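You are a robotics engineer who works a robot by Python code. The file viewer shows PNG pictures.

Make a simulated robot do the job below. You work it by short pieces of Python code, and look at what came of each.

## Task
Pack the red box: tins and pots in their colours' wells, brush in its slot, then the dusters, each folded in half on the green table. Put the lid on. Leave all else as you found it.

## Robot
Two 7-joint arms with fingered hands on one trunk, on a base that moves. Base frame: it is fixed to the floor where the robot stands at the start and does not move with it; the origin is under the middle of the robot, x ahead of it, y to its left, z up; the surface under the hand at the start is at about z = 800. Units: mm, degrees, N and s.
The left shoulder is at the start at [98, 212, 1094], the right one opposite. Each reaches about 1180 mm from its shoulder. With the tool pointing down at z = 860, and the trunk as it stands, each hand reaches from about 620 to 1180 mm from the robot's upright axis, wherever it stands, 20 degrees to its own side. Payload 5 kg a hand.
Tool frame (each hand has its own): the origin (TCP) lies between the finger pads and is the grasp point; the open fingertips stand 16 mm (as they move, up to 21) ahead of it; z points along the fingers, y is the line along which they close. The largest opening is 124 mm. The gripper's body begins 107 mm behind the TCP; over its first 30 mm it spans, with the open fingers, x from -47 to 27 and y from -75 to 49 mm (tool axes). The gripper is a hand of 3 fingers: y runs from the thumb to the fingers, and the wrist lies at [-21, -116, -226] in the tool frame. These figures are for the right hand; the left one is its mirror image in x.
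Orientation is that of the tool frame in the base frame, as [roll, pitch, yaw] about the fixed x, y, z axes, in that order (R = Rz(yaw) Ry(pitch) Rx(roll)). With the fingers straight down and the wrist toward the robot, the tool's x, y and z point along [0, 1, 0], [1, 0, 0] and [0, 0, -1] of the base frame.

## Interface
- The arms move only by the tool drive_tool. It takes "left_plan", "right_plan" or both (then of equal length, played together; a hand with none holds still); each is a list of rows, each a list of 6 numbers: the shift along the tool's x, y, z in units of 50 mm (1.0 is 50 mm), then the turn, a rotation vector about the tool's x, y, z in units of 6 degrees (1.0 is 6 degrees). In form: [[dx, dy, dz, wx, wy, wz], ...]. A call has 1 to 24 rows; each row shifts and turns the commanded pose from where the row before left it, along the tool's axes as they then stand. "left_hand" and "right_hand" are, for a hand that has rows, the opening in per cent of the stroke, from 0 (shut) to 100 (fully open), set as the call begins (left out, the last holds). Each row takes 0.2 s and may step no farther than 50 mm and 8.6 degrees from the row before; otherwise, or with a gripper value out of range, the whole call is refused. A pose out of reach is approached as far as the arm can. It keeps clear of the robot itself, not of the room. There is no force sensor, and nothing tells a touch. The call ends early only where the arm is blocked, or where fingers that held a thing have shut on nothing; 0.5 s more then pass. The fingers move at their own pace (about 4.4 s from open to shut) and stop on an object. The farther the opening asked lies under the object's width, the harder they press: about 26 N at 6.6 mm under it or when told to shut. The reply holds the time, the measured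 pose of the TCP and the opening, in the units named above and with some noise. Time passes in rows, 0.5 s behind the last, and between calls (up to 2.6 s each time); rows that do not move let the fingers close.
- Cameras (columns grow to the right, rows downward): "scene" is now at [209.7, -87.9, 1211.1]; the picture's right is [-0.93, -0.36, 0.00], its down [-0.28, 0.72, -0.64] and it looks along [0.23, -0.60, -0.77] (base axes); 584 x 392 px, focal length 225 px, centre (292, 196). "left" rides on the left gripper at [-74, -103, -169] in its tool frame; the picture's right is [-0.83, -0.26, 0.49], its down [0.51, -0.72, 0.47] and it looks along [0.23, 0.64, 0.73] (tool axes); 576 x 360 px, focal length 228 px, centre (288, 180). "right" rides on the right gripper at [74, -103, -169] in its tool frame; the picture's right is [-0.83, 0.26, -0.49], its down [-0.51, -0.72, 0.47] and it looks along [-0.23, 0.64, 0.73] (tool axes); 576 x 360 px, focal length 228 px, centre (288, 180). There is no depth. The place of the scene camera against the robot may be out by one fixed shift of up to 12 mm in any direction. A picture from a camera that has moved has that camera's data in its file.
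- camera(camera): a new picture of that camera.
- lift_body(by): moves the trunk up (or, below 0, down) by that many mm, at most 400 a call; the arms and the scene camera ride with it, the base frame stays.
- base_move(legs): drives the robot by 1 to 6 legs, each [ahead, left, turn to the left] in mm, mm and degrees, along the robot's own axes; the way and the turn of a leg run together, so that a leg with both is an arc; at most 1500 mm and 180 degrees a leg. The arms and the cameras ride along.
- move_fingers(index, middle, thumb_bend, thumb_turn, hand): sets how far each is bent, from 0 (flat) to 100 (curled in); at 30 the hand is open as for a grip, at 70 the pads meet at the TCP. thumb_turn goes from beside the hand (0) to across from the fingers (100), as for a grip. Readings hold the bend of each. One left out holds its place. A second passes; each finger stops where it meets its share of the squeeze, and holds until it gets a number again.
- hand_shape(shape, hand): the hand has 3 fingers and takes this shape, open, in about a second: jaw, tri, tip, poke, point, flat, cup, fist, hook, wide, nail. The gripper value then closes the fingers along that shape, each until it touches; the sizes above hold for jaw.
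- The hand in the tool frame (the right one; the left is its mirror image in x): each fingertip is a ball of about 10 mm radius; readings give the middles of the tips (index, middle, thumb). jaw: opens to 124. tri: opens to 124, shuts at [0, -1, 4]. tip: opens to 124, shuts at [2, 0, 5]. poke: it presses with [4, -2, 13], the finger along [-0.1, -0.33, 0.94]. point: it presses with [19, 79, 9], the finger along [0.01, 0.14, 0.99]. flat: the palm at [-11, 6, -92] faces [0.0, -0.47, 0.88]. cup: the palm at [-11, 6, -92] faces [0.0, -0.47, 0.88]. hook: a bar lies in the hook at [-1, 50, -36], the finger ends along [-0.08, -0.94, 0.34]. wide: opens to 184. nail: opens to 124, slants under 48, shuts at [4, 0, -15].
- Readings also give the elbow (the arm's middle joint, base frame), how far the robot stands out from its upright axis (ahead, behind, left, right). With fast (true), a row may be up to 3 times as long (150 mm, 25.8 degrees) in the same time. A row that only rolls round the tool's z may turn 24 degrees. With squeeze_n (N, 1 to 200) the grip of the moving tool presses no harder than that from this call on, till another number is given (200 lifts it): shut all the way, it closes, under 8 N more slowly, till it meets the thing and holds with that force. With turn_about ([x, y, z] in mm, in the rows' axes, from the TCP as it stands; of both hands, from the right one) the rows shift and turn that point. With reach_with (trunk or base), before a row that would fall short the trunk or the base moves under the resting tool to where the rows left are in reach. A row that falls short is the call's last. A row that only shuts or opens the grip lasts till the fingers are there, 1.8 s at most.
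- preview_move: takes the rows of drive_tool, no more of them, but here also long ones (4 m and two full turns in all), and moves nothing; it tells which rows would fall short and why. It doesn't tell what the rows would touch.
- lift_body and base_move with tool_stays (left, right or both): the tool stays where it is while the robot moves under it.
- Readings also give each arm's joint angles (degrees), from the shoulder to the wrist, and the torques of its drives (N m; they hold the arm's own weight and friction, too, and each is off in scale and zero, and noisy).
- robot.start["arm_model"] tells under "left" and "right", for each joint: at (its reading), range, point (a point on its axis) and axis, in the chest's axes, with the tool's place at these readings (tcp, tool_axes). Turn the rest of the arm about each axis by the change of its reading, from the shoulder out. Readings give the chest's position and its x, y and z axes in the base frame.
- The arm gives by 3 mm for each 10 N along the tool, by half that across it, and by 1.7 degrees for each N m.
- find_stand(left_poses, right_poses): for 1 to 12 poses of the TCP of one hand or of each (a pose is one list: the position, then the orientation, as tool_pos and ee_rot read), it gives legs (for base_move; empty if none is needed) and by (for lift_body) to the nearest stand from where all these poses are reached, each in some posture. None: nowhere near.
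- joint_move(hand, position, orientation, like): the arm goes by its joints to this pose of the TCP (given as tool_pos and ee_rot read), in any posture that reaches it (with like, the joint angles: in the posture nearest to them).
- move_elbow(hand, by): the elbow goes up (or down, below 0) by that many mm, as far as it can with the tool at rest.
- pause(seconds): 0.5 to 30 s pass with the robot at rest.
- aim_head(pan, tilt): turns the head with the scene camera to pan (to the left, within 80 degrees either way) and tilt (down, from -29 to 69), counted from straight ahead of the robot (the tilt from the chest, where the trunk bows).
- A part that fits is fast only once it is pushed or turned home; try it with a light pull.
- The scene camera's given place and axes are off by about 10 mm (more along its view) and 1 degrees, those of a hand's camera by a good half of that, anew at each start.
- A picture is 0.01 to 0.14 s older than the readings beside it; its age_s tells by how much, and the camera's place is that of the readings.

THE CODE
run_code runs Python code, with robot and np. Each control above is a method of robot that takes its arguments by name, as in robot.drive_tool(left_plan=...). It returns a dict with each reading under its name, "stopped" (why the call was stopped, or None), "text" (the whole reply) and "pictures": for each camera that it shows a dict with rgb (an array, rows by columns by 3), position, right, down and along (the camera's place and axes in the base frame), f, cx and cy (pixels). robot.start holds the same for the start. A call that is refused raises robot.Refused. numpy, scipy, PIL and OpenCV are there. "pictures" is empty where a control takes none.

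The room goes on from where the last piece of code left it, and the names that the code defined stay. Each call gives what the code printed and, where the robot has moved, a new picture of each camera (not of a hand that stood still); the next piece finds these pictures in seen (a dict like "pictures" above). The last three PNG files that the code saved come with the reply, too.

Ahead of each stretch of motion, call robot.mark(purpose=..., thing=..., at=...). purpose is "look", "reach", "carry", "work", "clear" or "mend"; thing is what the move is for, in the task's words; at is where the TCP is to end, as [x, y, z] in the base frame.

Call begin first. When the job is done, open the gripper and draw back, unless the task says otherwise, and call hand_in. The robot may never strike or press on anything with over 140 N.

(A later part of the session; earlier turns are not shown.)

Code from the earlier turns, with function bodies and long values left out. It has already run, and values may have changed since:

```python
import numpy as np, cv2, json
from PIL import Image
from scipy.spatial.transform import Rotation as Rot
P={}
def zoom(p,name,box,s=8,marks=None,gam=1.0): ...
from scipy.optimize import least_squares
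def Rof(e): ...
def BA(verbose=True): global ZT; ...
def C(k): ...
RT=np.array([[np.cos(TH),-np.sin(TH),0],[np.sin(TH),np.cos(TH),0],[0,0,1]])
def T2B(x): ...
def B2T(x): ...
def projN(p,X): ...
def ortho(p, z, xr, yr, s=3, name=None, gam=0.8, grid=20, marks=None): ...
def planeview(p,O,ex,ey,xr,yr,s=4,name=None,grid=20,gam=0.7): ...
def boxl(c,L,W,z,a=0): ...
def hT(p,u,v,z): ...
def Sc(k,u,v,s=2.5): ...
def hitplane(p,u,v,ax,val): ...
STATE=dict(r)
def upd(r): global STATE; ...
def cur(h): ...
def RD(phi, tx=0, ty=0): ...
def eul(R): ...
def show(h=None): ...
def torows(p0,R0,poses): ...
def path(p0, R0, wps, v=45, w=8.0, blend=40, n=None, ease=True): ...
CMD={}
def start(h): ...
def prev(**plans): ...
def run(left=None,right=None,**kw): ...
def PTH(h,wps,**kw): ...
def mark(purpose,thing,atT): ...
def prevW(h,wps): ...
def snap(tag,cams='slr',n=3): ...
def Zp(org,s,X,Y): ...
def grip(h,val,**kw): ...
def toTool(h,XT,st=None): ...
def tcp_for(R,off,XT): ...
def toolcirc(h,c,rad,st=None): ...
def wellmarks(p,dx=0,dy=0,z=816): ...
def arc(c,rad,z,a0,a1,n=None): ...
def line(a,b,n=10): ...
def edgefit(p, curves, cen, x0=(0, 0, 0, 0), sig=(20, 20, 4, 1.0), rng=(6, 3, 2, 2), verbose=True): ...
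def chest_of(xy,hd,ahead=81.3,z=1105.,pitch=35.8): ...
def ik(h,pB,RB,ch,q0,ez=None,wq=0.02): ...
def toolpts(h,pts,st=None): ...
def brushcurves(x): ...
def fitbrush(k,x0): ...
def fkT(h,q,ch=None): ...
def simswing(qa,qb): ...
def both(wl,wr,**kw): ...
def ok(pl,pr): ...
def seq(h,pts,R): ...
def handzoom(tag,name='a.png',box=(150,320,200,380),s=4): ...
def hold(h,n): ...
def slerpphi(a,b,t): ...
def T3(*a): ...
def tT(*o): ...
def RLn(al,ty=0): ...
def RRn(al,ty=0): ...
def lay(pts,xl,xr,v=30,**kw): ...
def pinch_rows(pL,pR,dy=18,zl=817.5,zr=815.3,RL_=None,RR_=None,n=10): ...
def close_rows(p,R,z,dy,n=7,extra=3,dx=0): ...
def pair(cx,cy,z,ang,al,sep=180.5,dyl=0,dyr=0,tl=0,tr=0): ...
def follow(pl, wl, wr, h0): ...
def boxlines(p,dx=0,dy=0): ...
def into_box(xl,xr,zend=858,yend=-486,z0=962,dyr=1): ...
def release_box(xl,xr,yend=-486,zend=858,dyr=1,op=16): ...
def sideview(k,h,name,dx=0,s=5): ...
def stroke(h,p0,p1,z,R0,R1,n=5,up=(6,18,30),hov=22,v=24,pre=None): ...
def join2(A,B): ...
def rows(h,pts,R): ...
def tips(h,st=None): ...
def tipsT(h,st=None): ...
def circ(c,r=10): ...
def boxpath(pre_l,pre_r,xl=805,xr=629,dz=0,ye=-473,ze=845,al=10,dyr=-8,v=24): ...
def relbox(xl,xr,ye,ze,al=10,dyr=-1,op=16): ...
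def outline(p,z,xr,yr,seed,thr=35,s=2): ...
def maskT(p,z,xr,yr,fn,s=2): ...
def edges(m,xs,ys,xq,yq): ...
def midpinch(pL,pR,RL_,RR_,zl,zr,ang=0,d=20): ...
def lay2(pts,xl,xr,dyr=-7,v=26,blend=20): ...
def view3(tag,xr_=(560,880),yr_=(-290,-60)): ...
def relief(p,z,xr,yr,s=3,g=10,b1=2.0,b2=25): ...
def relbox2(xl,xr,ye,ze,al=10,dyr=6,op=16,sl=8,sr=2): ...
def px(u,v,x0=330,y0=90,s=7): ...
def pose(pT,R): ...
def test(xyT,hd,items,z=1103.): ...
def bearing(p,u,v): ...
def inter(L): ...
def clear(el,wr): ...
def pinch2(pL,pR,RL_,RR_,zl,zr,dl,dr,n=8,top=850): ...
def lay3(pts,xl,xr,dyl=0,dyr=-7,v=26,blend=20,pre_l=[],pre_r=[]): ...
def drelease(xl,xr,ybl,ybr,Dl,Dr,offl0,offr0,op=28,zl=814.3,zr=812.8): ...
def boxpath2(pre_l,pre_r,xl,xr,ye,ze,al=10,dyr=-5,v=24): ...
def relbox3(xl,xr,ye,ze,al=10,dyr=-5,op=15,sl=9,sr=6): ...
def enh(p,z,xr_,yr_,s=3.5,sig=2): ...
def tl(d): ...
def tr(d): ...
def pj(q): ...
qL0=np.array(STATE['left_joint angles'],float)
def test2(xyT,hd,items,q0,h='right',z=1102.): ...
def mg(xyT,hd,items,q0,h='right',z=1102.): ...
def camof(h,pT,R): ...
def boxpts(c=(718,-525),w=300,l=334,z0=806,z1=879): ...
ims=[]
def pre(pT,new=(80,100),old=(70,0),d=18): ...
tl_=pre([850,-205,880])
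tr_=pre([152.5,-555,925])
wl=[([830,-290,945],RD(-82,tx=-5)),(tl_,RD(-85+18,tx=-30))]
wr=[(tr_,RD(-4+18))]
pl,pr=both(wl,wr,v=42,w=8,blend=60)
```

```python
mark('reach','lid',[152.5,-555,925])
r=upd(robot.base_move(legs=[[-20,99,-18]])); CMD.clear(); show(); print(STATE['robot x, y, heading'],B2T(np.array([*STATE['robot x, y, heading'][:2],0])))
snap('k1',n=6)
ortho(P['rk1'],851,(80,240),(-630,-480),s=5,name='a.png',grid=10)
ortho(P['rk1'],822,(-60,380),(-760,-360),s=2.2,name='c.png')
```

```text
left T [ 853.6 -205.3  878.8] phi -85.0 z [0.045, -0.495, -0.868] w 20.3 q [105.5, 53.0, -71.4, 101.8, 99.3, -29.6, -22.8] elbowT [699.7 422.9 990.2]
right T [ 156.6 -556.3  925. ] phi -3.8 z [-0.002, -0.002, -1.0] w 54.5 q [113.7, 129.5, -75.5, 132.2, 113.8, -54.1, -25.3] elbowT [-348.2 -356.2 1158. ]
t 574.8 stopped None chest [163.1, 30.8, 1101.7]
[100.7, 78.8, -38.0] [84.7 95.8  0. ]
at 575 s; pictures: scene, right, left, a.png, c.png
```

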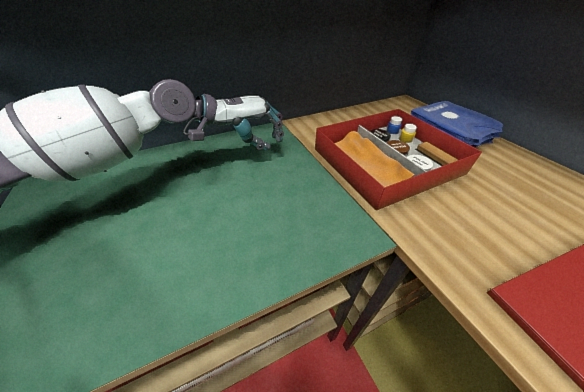

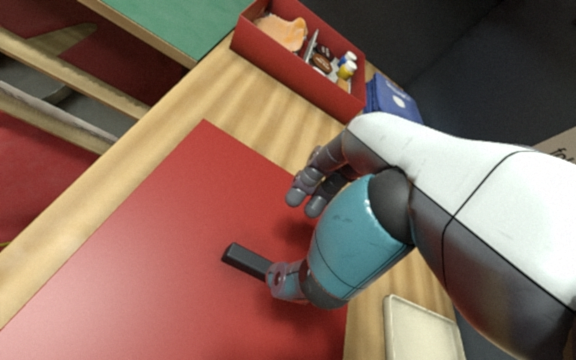

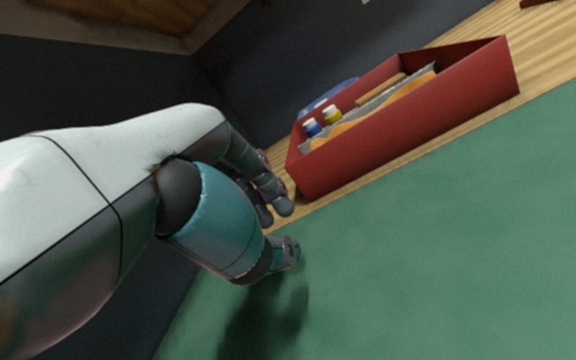

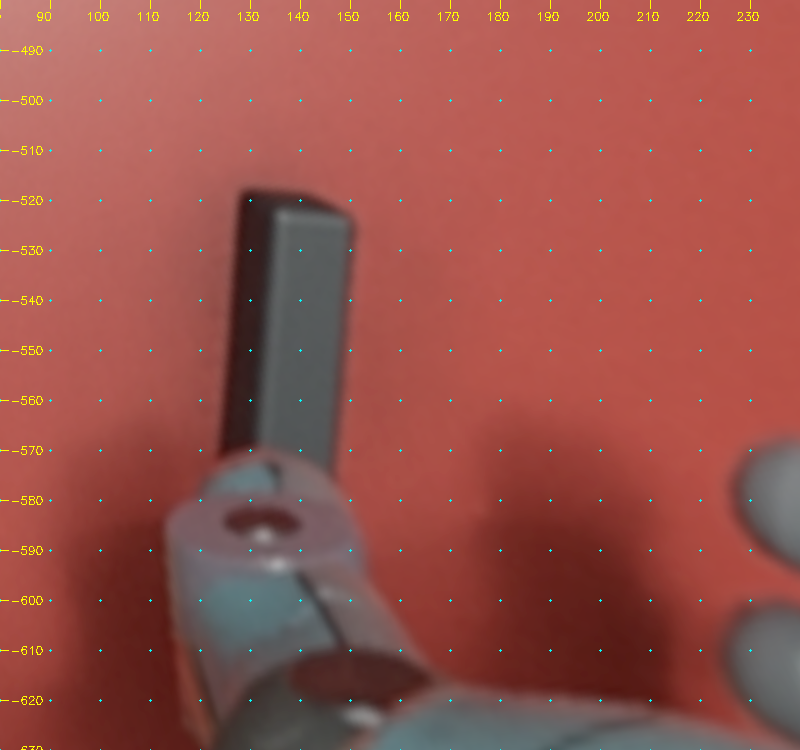

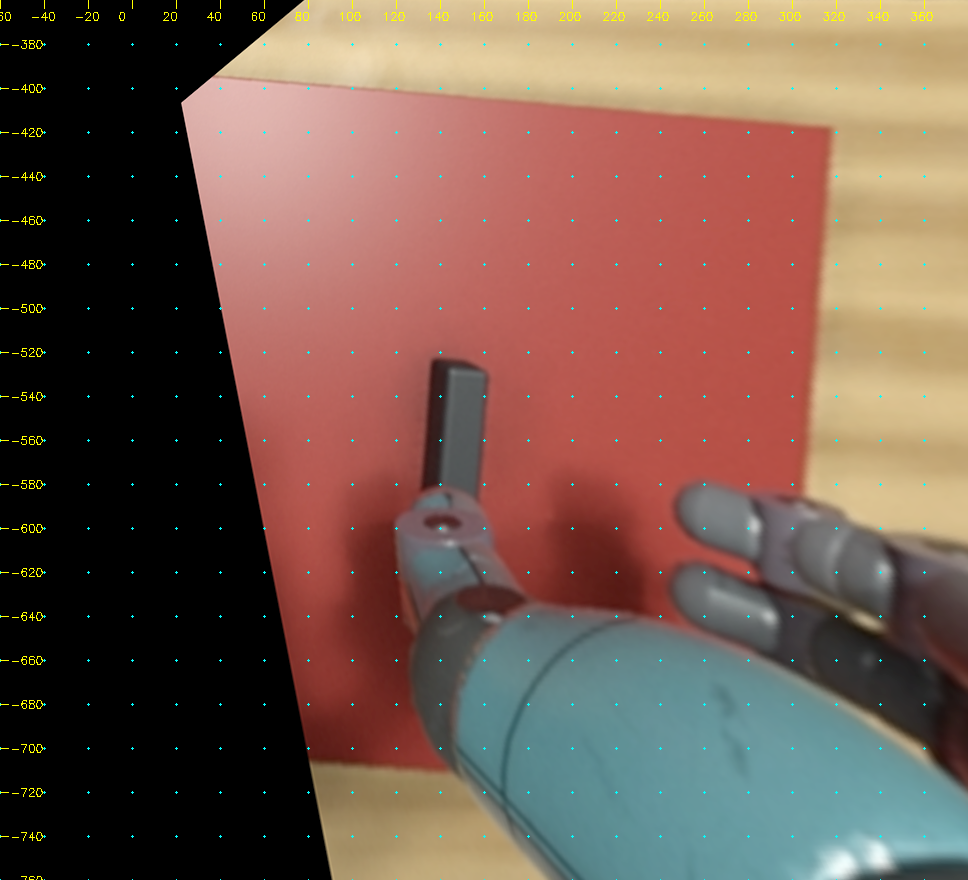

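```python
p=P['rk1']; tp=tipsT('right',p['st']); print(tp)
uv=projN(p,np.array([T2B(t) for t in tp])); d=(np.array([T2B(t) for t in tp])-p['position'])@p['along']
zoom(p,'a.png',(210,160,350,320),s=7,marks=[circ(a,228*10/b) for a,b in zip(uv,d)],gam=0.7)
print(uv,d)
```

```text
[[ 193.5 -550.2  919.1]
 [ 193.4 -574.7  919.7]
 [ 117.6 -553.8  922. ]]
[[292.9 195. ]
 [312.7 205.2]
 [280.2 270.2]] [232.4 238.6 184. ]
at 575 s; pictures: a.png
```

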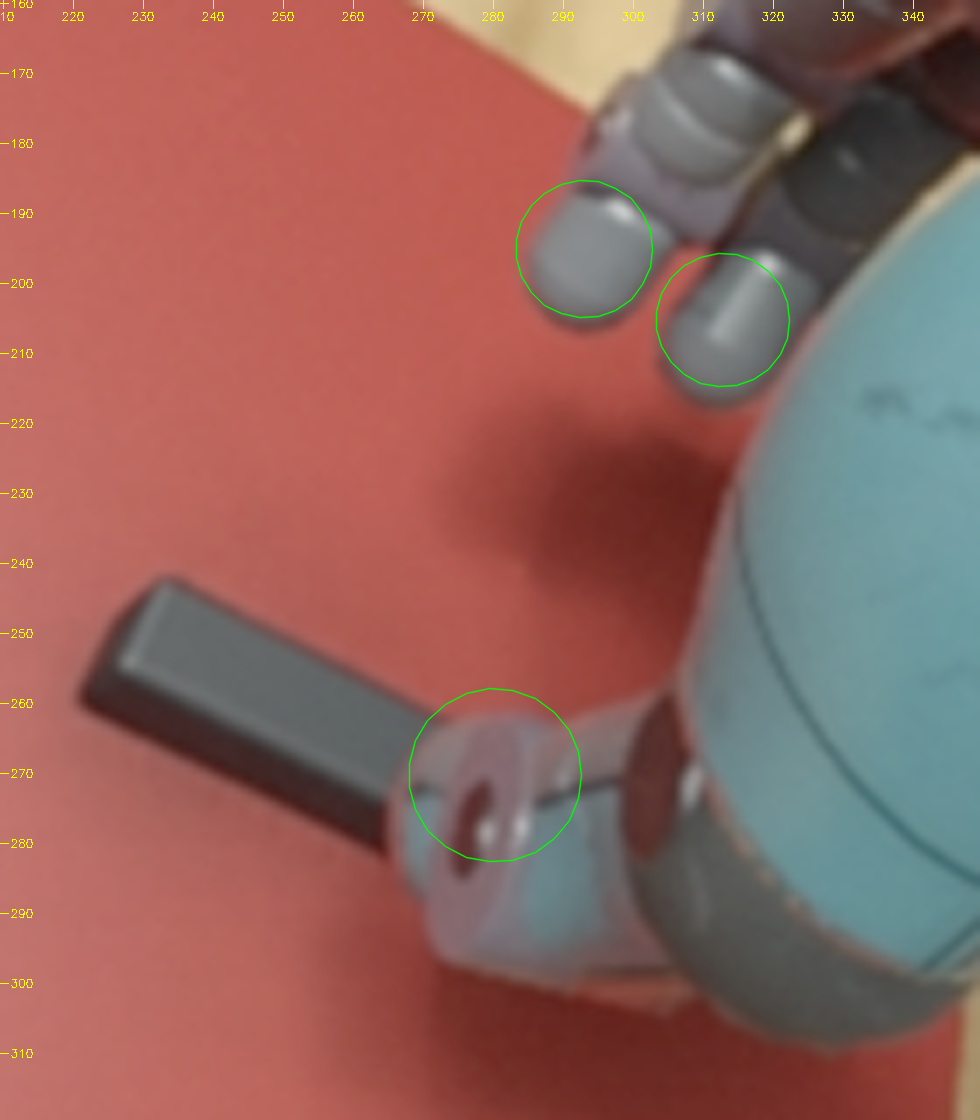

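```python
RG=RD(-4.5); g=np.array([144.6,-550.3,841.])
pr=PTH('right',[([g[0],g[1],885],RG),(g,RG)],v=26,blend=15)
x_=robot.preview_move(right_plan=torows(*start('right'),pr)); print(x_['text'][:200])
if 'every row is in reach' in x_['text']:
    mark('reach','lid',g); run(right=pr,right_hand=30); show()
    snap('k2',n=5); p=P['rk2']
    ortho(p,851,(90,200),(-610,-500),s=6,name='a.png',grid=10,marks=[circ(t) for t in tipsT('right')]); print(tipsT('right'))
```

```text
every row is in reach
right fingertips at the last pose, as now bent (base frame): [[81.0, -568.0, 836.0], [75.0, -592.0, 836.0], [5.0, -557.0, 838.0]]
left T [ 853.8 -204.1  878.8] phi -85.0 z [0.045, -0.495, -0.868] w 20.3 q [105.5, 53.0, -71.4, 101.8, 99.3, -29.5, -22.8] elbowT [699.7 422.9 990.2]
right T [ 145.3 -550.5  841.2] phi -4.4 z [-0.005, -0.003, -1.0] w 36.5 q [112.8, 130.1, -87.8, 133.4, 107.3, -44.6, -28.2] elbowT [-350.9 -352.5 1155. ]
t 576.8 stopped None chest [163.6, 32.4, 1101.7]
[[ 174.1 -545.2  835.6]
 [ 171.4 -568.2  837.3]
 [ 116.3 -548.5  839.1]]
at 577 s; pictures: scene, right, a.png
```

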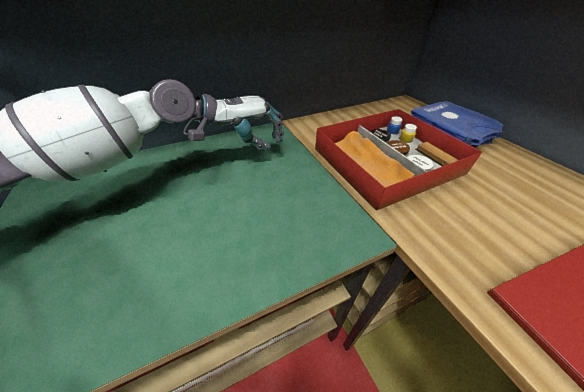

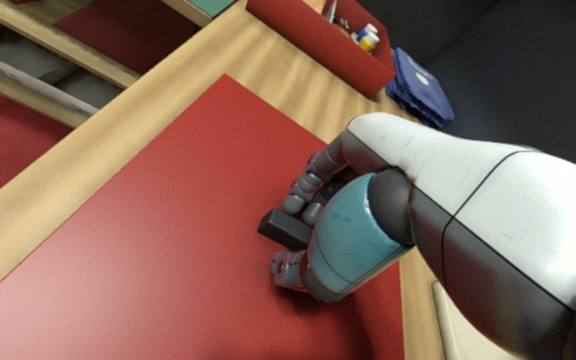

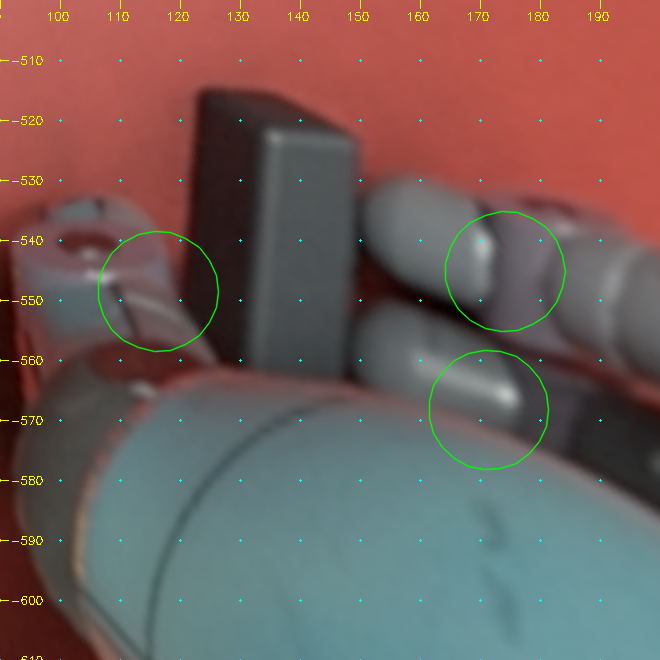

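```python
g=np.array([144.0,-550.3,840.])
mark('reach','lid',g)
run(right=rows('right',[g]*6,RG),right_hand=0,squeeze_n=200); print(STATE['right_grip_width'],STATE['right_fingertips'],STATE['t'])
snap('k3',n=4)
if 11<STATE['right_grip_width']<20:
    mark('carry','lid',[718,-526,945])
    run(right=rows('right',[g+[0,0,d] for d in (4,12,25,42,58,68)],RG),right_hand=0); show(); print(STATE['right_fingertips'])
    snap('k4',n=5)
    Image.fromarray(np.hstack([cv2.resize(P[k]['rgb'],None,fx=1.6,fy=1.6,interpolation=cv2.INTER_CUBIC) for k in ('rk3','rk4')])).save('a.png')
```

```text
17.1 [[8.8, 17.1, 4.6], [-15.1, 17.5, 4.1], [0.1, -16.6, 2.9]] 578.5
left T [ 853.7 -204.2  878.7] phi -85.0 z [0.045, -0.495, -0.868] w 20.3 q [105.5, 53.0, -71.4, 101.8, 99.3, -29.5, -22.8] elbowT [699.7 422.9 990.2]
right T [ 144.1 -550.2  908.3] phi -4.4 z [-0.004, -0.003, -1.0] w 15.1 q [113.6, 131.5, -78.3, 133.2, 113.2, -52.2, -26.9] elbowT [-356.2 -341.4 1159. ]
t 580.1 stopped None chest [163.6, 32.2, 1101.6]
[[8.6, 17.2, 3.4], [-16.7, 17.5, 4.3], [0.1, -16.6, 2.9]]
at 580 s; pictures: scene, right, a.png
```

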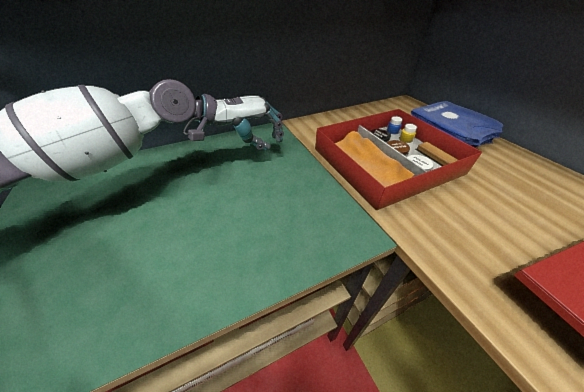

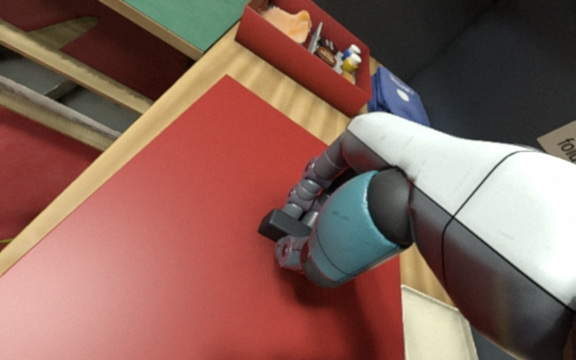

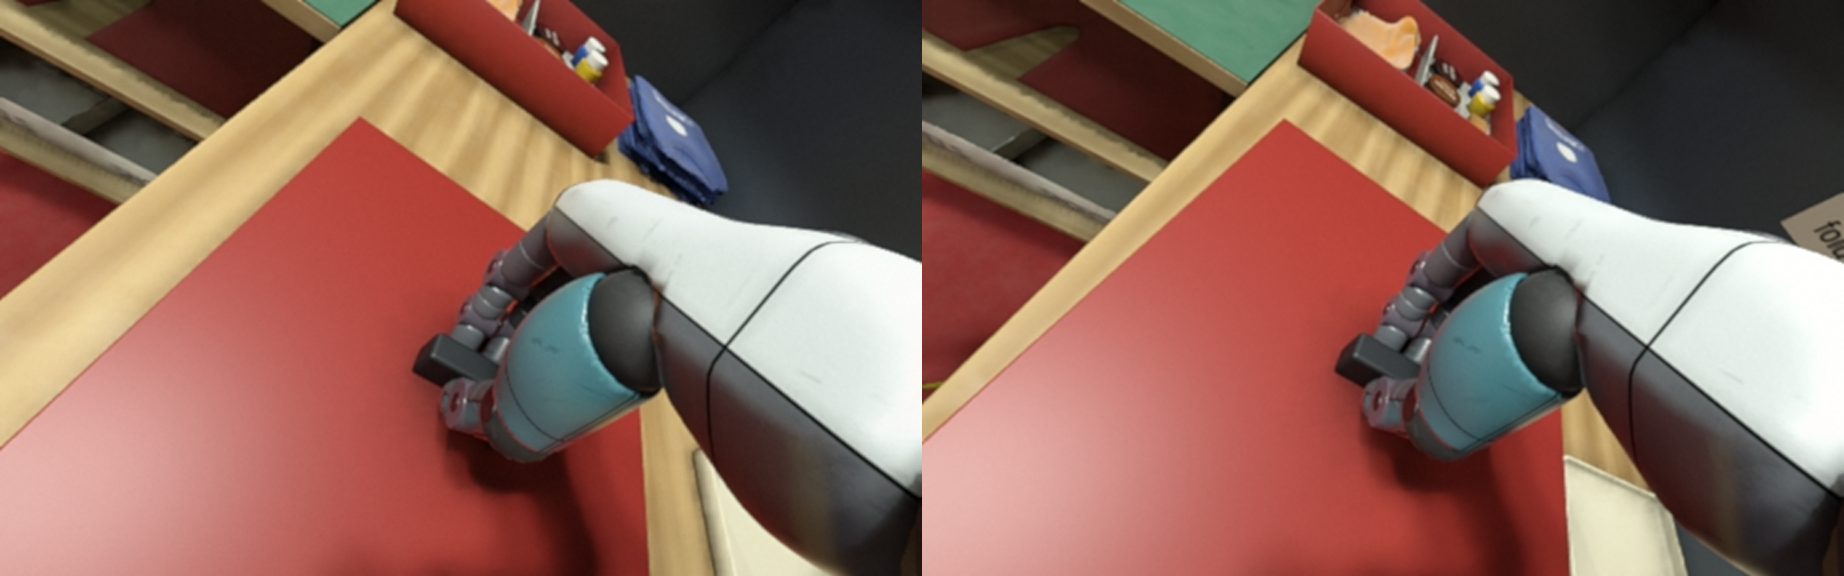

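```python
tg=np.array([712.5,-531.5,943.]); RT_=RD(90.5)
pr=PTH('right',[([250,-547,948],RD(12)),([640,-533.5,950],RD(82)),(tg,RT_)],v=38,w=7,blend=50)
x_=robot.preview_move(right_plan=torows(*start('right'),pr)); print(len(pr),x_['text'][:300])
print([B2T(a[0]).round(0).tolist() for a in pr])
if 'every row is in reach' in x_['text']:
    mark('carry','lid',tg); run(right=pr,right_hand=0); show(); print(STATE['right_fingertips'])
    snap('k5',n=8)
    zoom(P['sk5'],'a.png',(300,70,500,220),s=7,gam=0.6); zoom(P['lk5'],'c.png',(270,0,540,210),s=5,gam=0.6)
```

```text
17 every row is in reach
right fingertips at the last pose, as now bent (base frame): [[599.0, -633.0, 939.0], [623.0, -638.0, 939.0], [601.0, -667.0, 940.0]]
[[160.0, -550.0, 914.0], [189.0, -549.0, 925.0], [223.0, -548.0, 938.0], [259.0, -547.0, 947.0], [296.0, -545.0, 948.0], [333.0, -544.0, 948.0], [370.0, -543.0, 949.0], [407.0, -542.0, 949.0], [444.0, -540.0, 949.0], [480.0, -539.0, 949.0], [517.0, -538.0, 949.0], [554.0, -536.0, 950.0], [591.0, -535.0, 950.0], [628.0, -534.0, 950.0], [665.0, -533.0, 948.0], [696.0, -532.0, 945.0], [712.0, -531.0, 943.0]]
left T [ 853.8 -204.4  878.6] phi -85.0 z [0.045, -0.495, -0.868] w 20.3 q [105.5, 53.0, -71.4, 101.8, 99.3, -29.6, -22.8] elbowT [699.7 422.9 990.2]
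right T [ 712.9 -531.5  943.2] phi 90.4 z [0.002, 0.002, -1.0] w 14.8 q [121.8, 36.1, -69.0, 57.2, 115.1, -106.1, -88.9] elbowT [ 313.4 -547.1 1072.8]
t 584.0 stopped None chest [163.8, 32.1, 1101.7]
[[8.6, 17.2, 3.4], [-16.7, 17.5, 4.3], [0.1, -16.6, 2.9]]
at 584 s; pictures: scene, right, a.png, c.png
```

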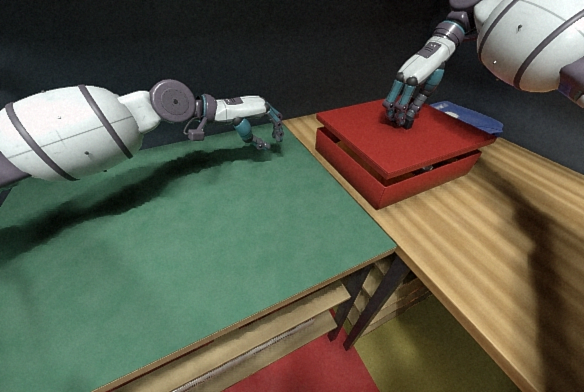

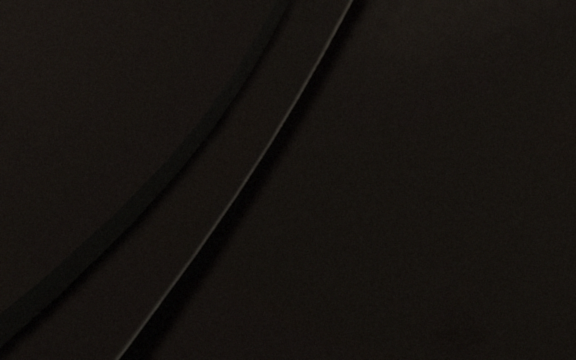

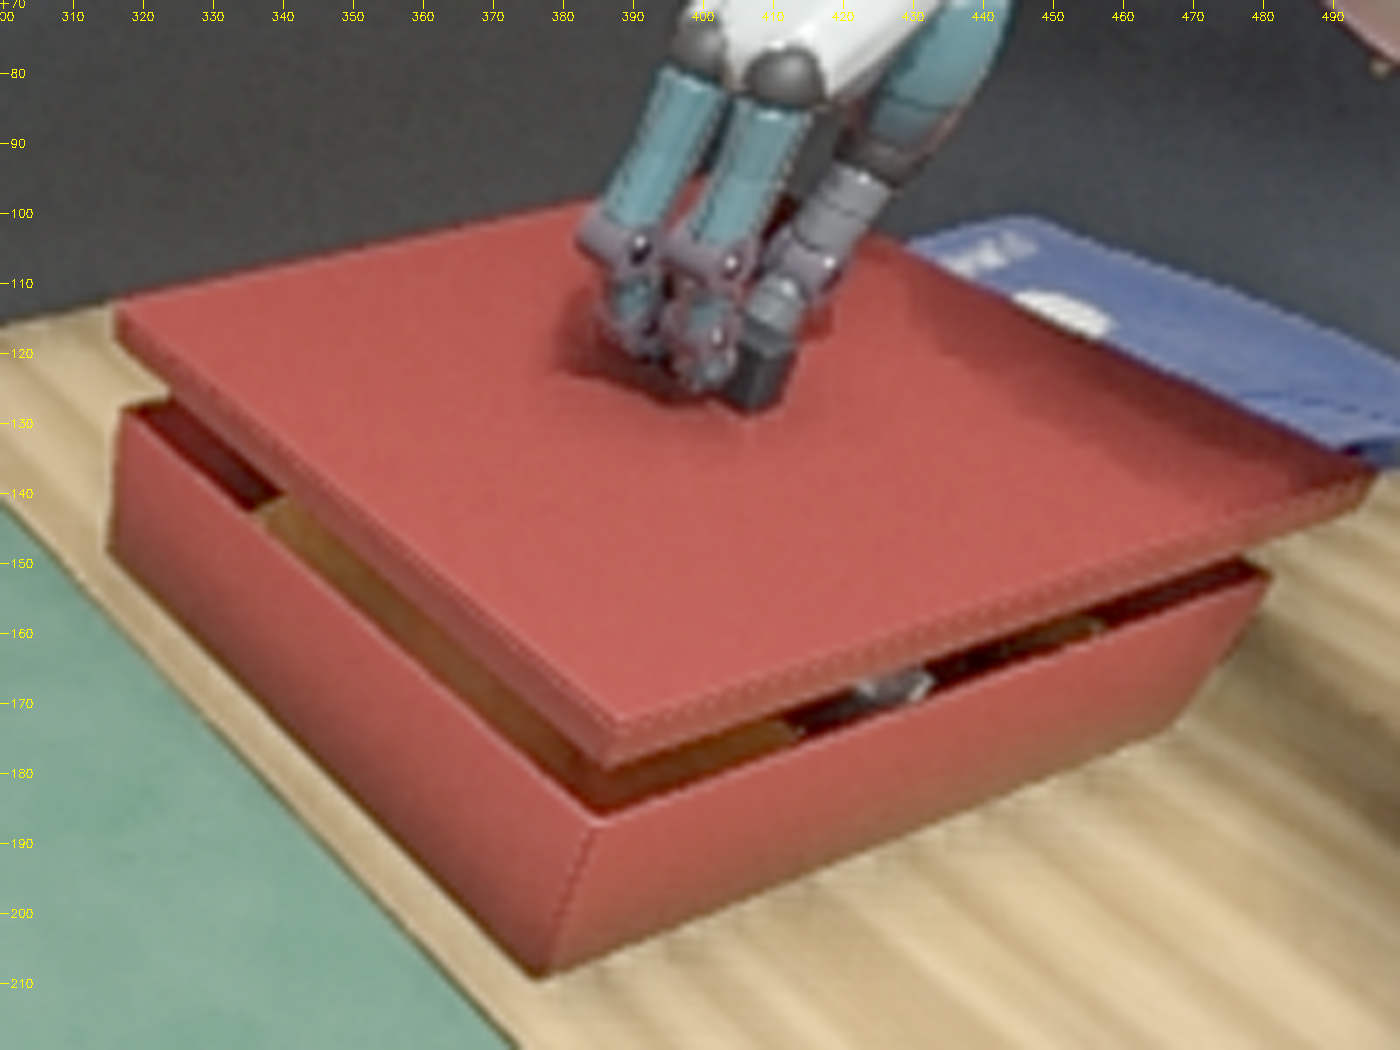

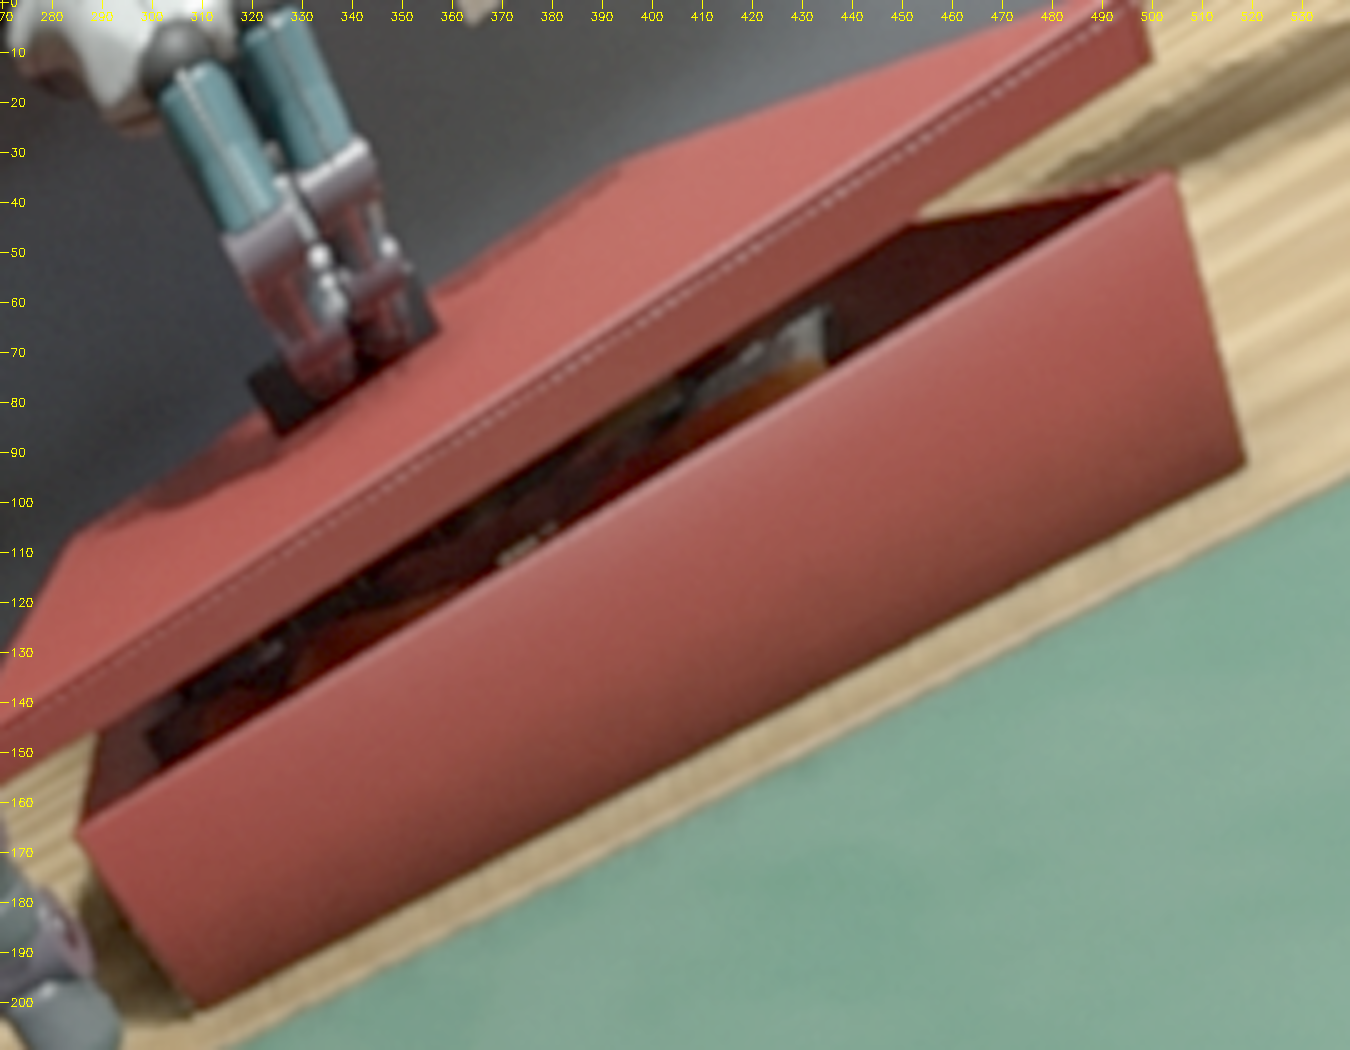

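```python
from scipy.ndimage import map_coordinates, gaussian_filter
SG={'F':(1,1),'N':(-1,1),'M':(-1,-1),'G':(1,-1)}  # F far/+y, N near/+y, M near/-y, G far/-y
def model(x):
    w,l,h,W,Lh,H=x[:6]; c=x[6:9]; Rl=Rot.from_rotvec(np.radians(x[9:12])).as_matrix(); D={}
    for k,(a,b) in SG.items():
        D['bt'+k]=np.array([a*w/2,b*l/2,0]); D['bb'+k]=np.array([a*w/2,b*l/2,-h])
        D['lt'+k]=c+Rl@np.array([a*W/2,b*Lh/2,H]); D['lb'+k]=c+Rl@np.array([a*W/2,b*Lh/2,0])
    return D
B0=np.array([716,-528,878.])
def prj(p,d,X):
    Wd=(np.atleast_2d(X)+B0)@RT.T; A=Rot.from_rotvec(np.radians(d[3:])).as_matrix()
    q=Wd-(p['position']+d[:3]); r_,dn,al=A@p['right'],A@p['down'],A@p['along']
    return np.stack([p['cx']+p['f']*(q@r_)/(q@al),p['cy']+p['f']*(q@dn)/(q@al)],1)
print(P['sk5']['cx'],P['sk5']['f'],P['lk5']['f'],np.linalg.norm(P['sk5']['right']),P['sk5']['right']@P['sk5']['down'])
obs={'s':{'btF':(316.8,128),'btN':(384.8,186.5),'btM':(481.3,151.8),'bbF':(314.8,148.3),'bbN':(376.7,209.5),'bbM':(465.5,174),'ltF':(315.5,112.8),'ltN':(388,172.3),'ltM':(496.5,136.3),'lbF':(315.8,118),'lbN':(387,179.2),'lbM':(494,142)},
     'l':{'btF':(284.5,166.5),'btN':(504.5,33),'bbF':(309.5,202),'bbN':(519,92),'lbN':(500.3,11.8),'ltG':(284,107.5),'ltM':(393.5,32)}}
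def res0(x):
    D=model(x); r=[]
    for i,c in enumerate('sl'):
        d=x[12+6*i:18+6*i]
        for k,uv in obs[c].items(): r+=list((prj(P[c+'k5'],d,D[k])[0]-uv)/0.4)
        r+=list(d[:3]/10)+list(d[3:]/1.2)
    r.append((x[3]-307)/1.5)
    return np.array(r)
x0=np.array([298,330,74,307,338,16,0,0,30,0,0,0]+[0]*12,float)
s=least_squares(res0,x0); X=s.x; np.set_printoptions(suppress=True,precision=2,linewidth=160); print(X[:12],X[12:18],X[18:]); print(res0(X).round(1))
```

```text
292.0 225.4 227.7 0.9999985499989488 3.1610000000037795e-05
[295.08 317.42  72.42 308.27 332.46  15.18   3.76  -6.86  26.9   -1.07  -0.14  -1.34] [ -5.89  -9.04 -16.44  -0.6   -0.97  -0.58] [ -4.32 -17.4   -3.74   0.57  -0.26  -0.38]
[-0.5 -0.8  0.8  0.7 -0.9 -0.2  0.3  0.8 -0.8  0.4  1.  -0.3  1.3  0.1  1.2  1.3  1.4  0.1 -0.2 -0.4 -1.5 -1.5 -1.8 -0.4 -0.6 -0.9 -1.6 -0.5 -0.8 -0.5 -1.
 -0.3 -0.8  0.8  0.7 -0.6  1.  -0.4  0.4  0.1  0.5  0.3 -0.7 -0.3 -0.4 -1.7 -0.4  0.5 -0.2 -0.3  0.8]
at 584 s; pictures: none, as the robot has not moved
```

```python
def edgepts(p,d,A,B,t0,t1,rad=2.0,step=1.5,mode='red',sig=0.5):
    im=p['rgb'].astype(float); a,b=prj(p,d,A)[0],prj(p,d,B)[0]
    ts=np.linspace(t0,t1,max(3,int(np.linalg.norm(b-a)*(t1-t0)/step))); uv=prj(p,d,A+np.outer(ts,B-A))
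    tg_=(b-a)/np.linalg.norm(b-a); n=np.array([-tg_[1],tg_[0]]); o=np.arange(-rad-1,rad+1.01,0.1); out=[]
    for q in uv:
        if not(3<q[0]<im.shape[1]-4 and 3<q[1]<im.shape[0]-4): continue
        prof=0
        for e in (-0.7,0,0.7):
            S=q+np.outer(o,n)+e*tg_; prof=prof+np.stack([map_coordinates(im[...,k],[S[:,1],S[:,0]],order=3 if False else 1) for k in range(3)],1)/3
        prof=gaussian_filter(prof,(sig*10,0)); g_=np.linalg.norm(np.gradient(prof,axis=0),axis=1)*10
        m=(np.abs(o)<=rad); i=np.argmax(g_*m)
        if abs(o[i])<rad-0.15 and g_[i]>6: out.append(q+o[i]*n)
    return np.array(out)
EDG={'s':[('btF','btN',.04,.96),('btN','btM',.04,.96),('bbF','bbN',.04,.96),('bbN','bbM',.04,.96),('btF','bbF',.12,.88),('btM','bbM',.12,.88),('btF','btG',.03,.06),('btM','btG',.02,.06),
          ('lbF','lbN',.03,.97),('lbN','lbM',.03,.97),('ltF','ltG',.04,.68),('ltM','ltG',.06,.62),('ltF','lbF',.3,.7),('ltM','lbM',.3,.7)],
     'l':[('btF','btN',.03,.97),('bbF','bbN',.03,.97),('btF','bbF',.1,.9),('btN','bbN',.1,.9),('btF','btG',.03,.2),('btN','btM',.08,.28),
          ('lbF','lbN',.05,.97),('ltN','lbN',.3,.85),('ltF','ltG',.05,.95),('ltM','ltN',.04,.85),('ltG','ltM',.04,.28),('ltG','ltM',.65,.96),('ltF','lbF',.2,.8)]}
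EDG4={'s':[('btF','btG',.04,.96),('btM','btG',.04,.96),('btF','bbF',.12,.88),('btM','bbM',.12,.88),('bbF','bbN',.04,.96),('bbN','bbM',.04,.96)],
      'l':[('btF','btG',.03,.95),('btN','btM',.04,.95),('btG','btM',.04,.96),('btF','bbF',.1,.9),('btN','bbN',.1,.9),('bbF','bbN',.03,.97)]}
def fit(X,sets,fixdims=None,it=3,show_=True):
    for rad in (2.2,1.6,1.4)[:it]:
        D=model(X); M=[]
        for tag,E in sets:
            for i,c in enumerate('sl'):
                for a,b,t0,t1 in E[c]:
                    pts=edgepts(P[c+tag],X[12+6*i:18+6*i],D[a],D[b],t0,t1,rad)
                    if len(pts): M.append((tag,i,c,a,b,pts))
        def res(x,rep=False):
            D=model(x); r=[]
            for tag,i,c,a,b,pts in M:
                d=x[12+6*i:18+6*i]; A,B=prj(P[c+tag],d,np.array([D[a],D[b]])); t=(B-A)/np.linalg.norm(B-A)
                e=(pts-A)@np.array([-t[1],t[0]]); r+=list(e/0.25/np.sqrt(max(1,len(e)/4)))
                if rep: print(tag,c,a,b,len(e),e.mean().round(2),e.std().round(2))
            for i in range(2): r+=list(x[12+6*i:15+6*i]/10)+list(x[15+6*i:18+6*i]/1.0)
            r.append((x[3]-307)/1.5)
            if fixdims is not None: r+=list((x[:6]-fixdims)/0.2)
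            return np.array(r)
        s=least_squares(res,X,loss='soft_l1'); X=s.x
    sd=np.sqrt(np.diag(np.linalg.inv(s.jac.T@s.jac)))
    if show_: res(X,True)
    print('dims',X[:6],'\nlid c',X[6:9],'rot',X[9:12],'\nsd',sd[:12],'\ncams',X[12:18],X[18:]); return X,M
for c in 'sl': print(P[c+'k4']['position']-P[c+'k5']['position'],P[c+'k4']['along']-P[c+'k5']['along'])
X1,M=fit(X.copy(),[('k5',EDG),('k4',EDG4)])
def overlay(X,tag,M=None):
    D=model(X)
    for i,(c,box,s_,n) in enumerate((('s',(300,85,505,220),7,'a.png'),('l',(250,0,540,210),5,'c.png'))):
        mk=[prj(P[c+tag],X[12+6*i:18+6*i],np.array([D[a],D[b]])) for a,b,_,_ in EDG[c]]
        zoom(P[c+tag],n,box,s=s_,marks=mk,gam=0.6)
overlay(X1,'k5')
```

```text
[-0.2  0.1  0. ] [0. 0. 0.]
[-0.1  0.1  0. ] [ 0. -0.  0.]
k5 s btF btN 55 -0.32 0.17
k5 s btN btM 63 -0.47 0.13
k5 s bbF bbN 53 0.0 0.1
k5 s bbN bbM 60 0.18 0.07
k5 s btF bbF 10 -0.08 0.15
k5 s btM bbM 13 -0.07 0.19
k5 s btF btG 3 0.27 0.09
k5 s btM btG 2 -0.34 0.05
k5 s lbF lbN 56 0.07 0.14
k5 s lbN lbM 68 0.1 0.2
k5 s ltF ltG 38 -0.12 0.09
k5 s ltM ltG 37 -0.15 0.1
k5 s ltF lbF 3 0.54 0.08
k5 s ltM lbM 3 -0.21 0.08
k5 l btF btN 161 -0.47 0.14
k5 l bbF bbN 148 -0.13 0.07
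k5 l btF bbF 23 0.12 0.37
k5 l btN bbN 32 -0.24 0.06
k5 l btF btG 5 0.69 0.06
k5 l btN btM 13 -0.6 0.25
k5 l lbF lbN 164 -0.06 0.34
k5 l ltN lbN 4 0.06 0.04
k5 l ltF ltG 27 0.01 0.06
k5 l ltM ltN 60 0.05 0.07
k5 l ltG ltM 21 -0.02 0.26
k5 l ltG ltM 26 -0.11 0.34
k5 l ltF lbF 4 -0.13 0.27
k4 s btF btG 52 0.08 0.14
k4 s btM btG 56 0.22 0.42
k4 s btF bbF 10 -0.04 0.16
k4 s btM bbM 13 0.19 0.03
k4 s bbF bbN 53 0.08 0.1
k4 s bbN bbM 60 0.13 0.08
k4 l btF btG 26 0.06 0.38
k4 l btN btM 66 -0.15 0.34
k4 l btG btM 74 -0.11 0.59
k4 l btF bbF 23 0.31 0.29
k4 l btN bbN 32 -0.01 0.07
k4 l bbF bbN 148 -0.01 0.08
dims [295.71 329.83  74.04 307.39 334.35  18.69] 
lid c [ 2.24 -1.91 24.89] rot [-1.11  0.31 -1.74] 
sd [1.52 2.43 0.41 1.49 2.89 0.33 0.25 0.61 0.33 0.1  0.07 0.14] 
cams [ -1.17   1.48 -14.45  -0.89  -0.46  -0.87] [  3.23 -13.53  -6.32   0.34   0.21  -1.33]
at 584 s; pictures: a.png, c.png
```

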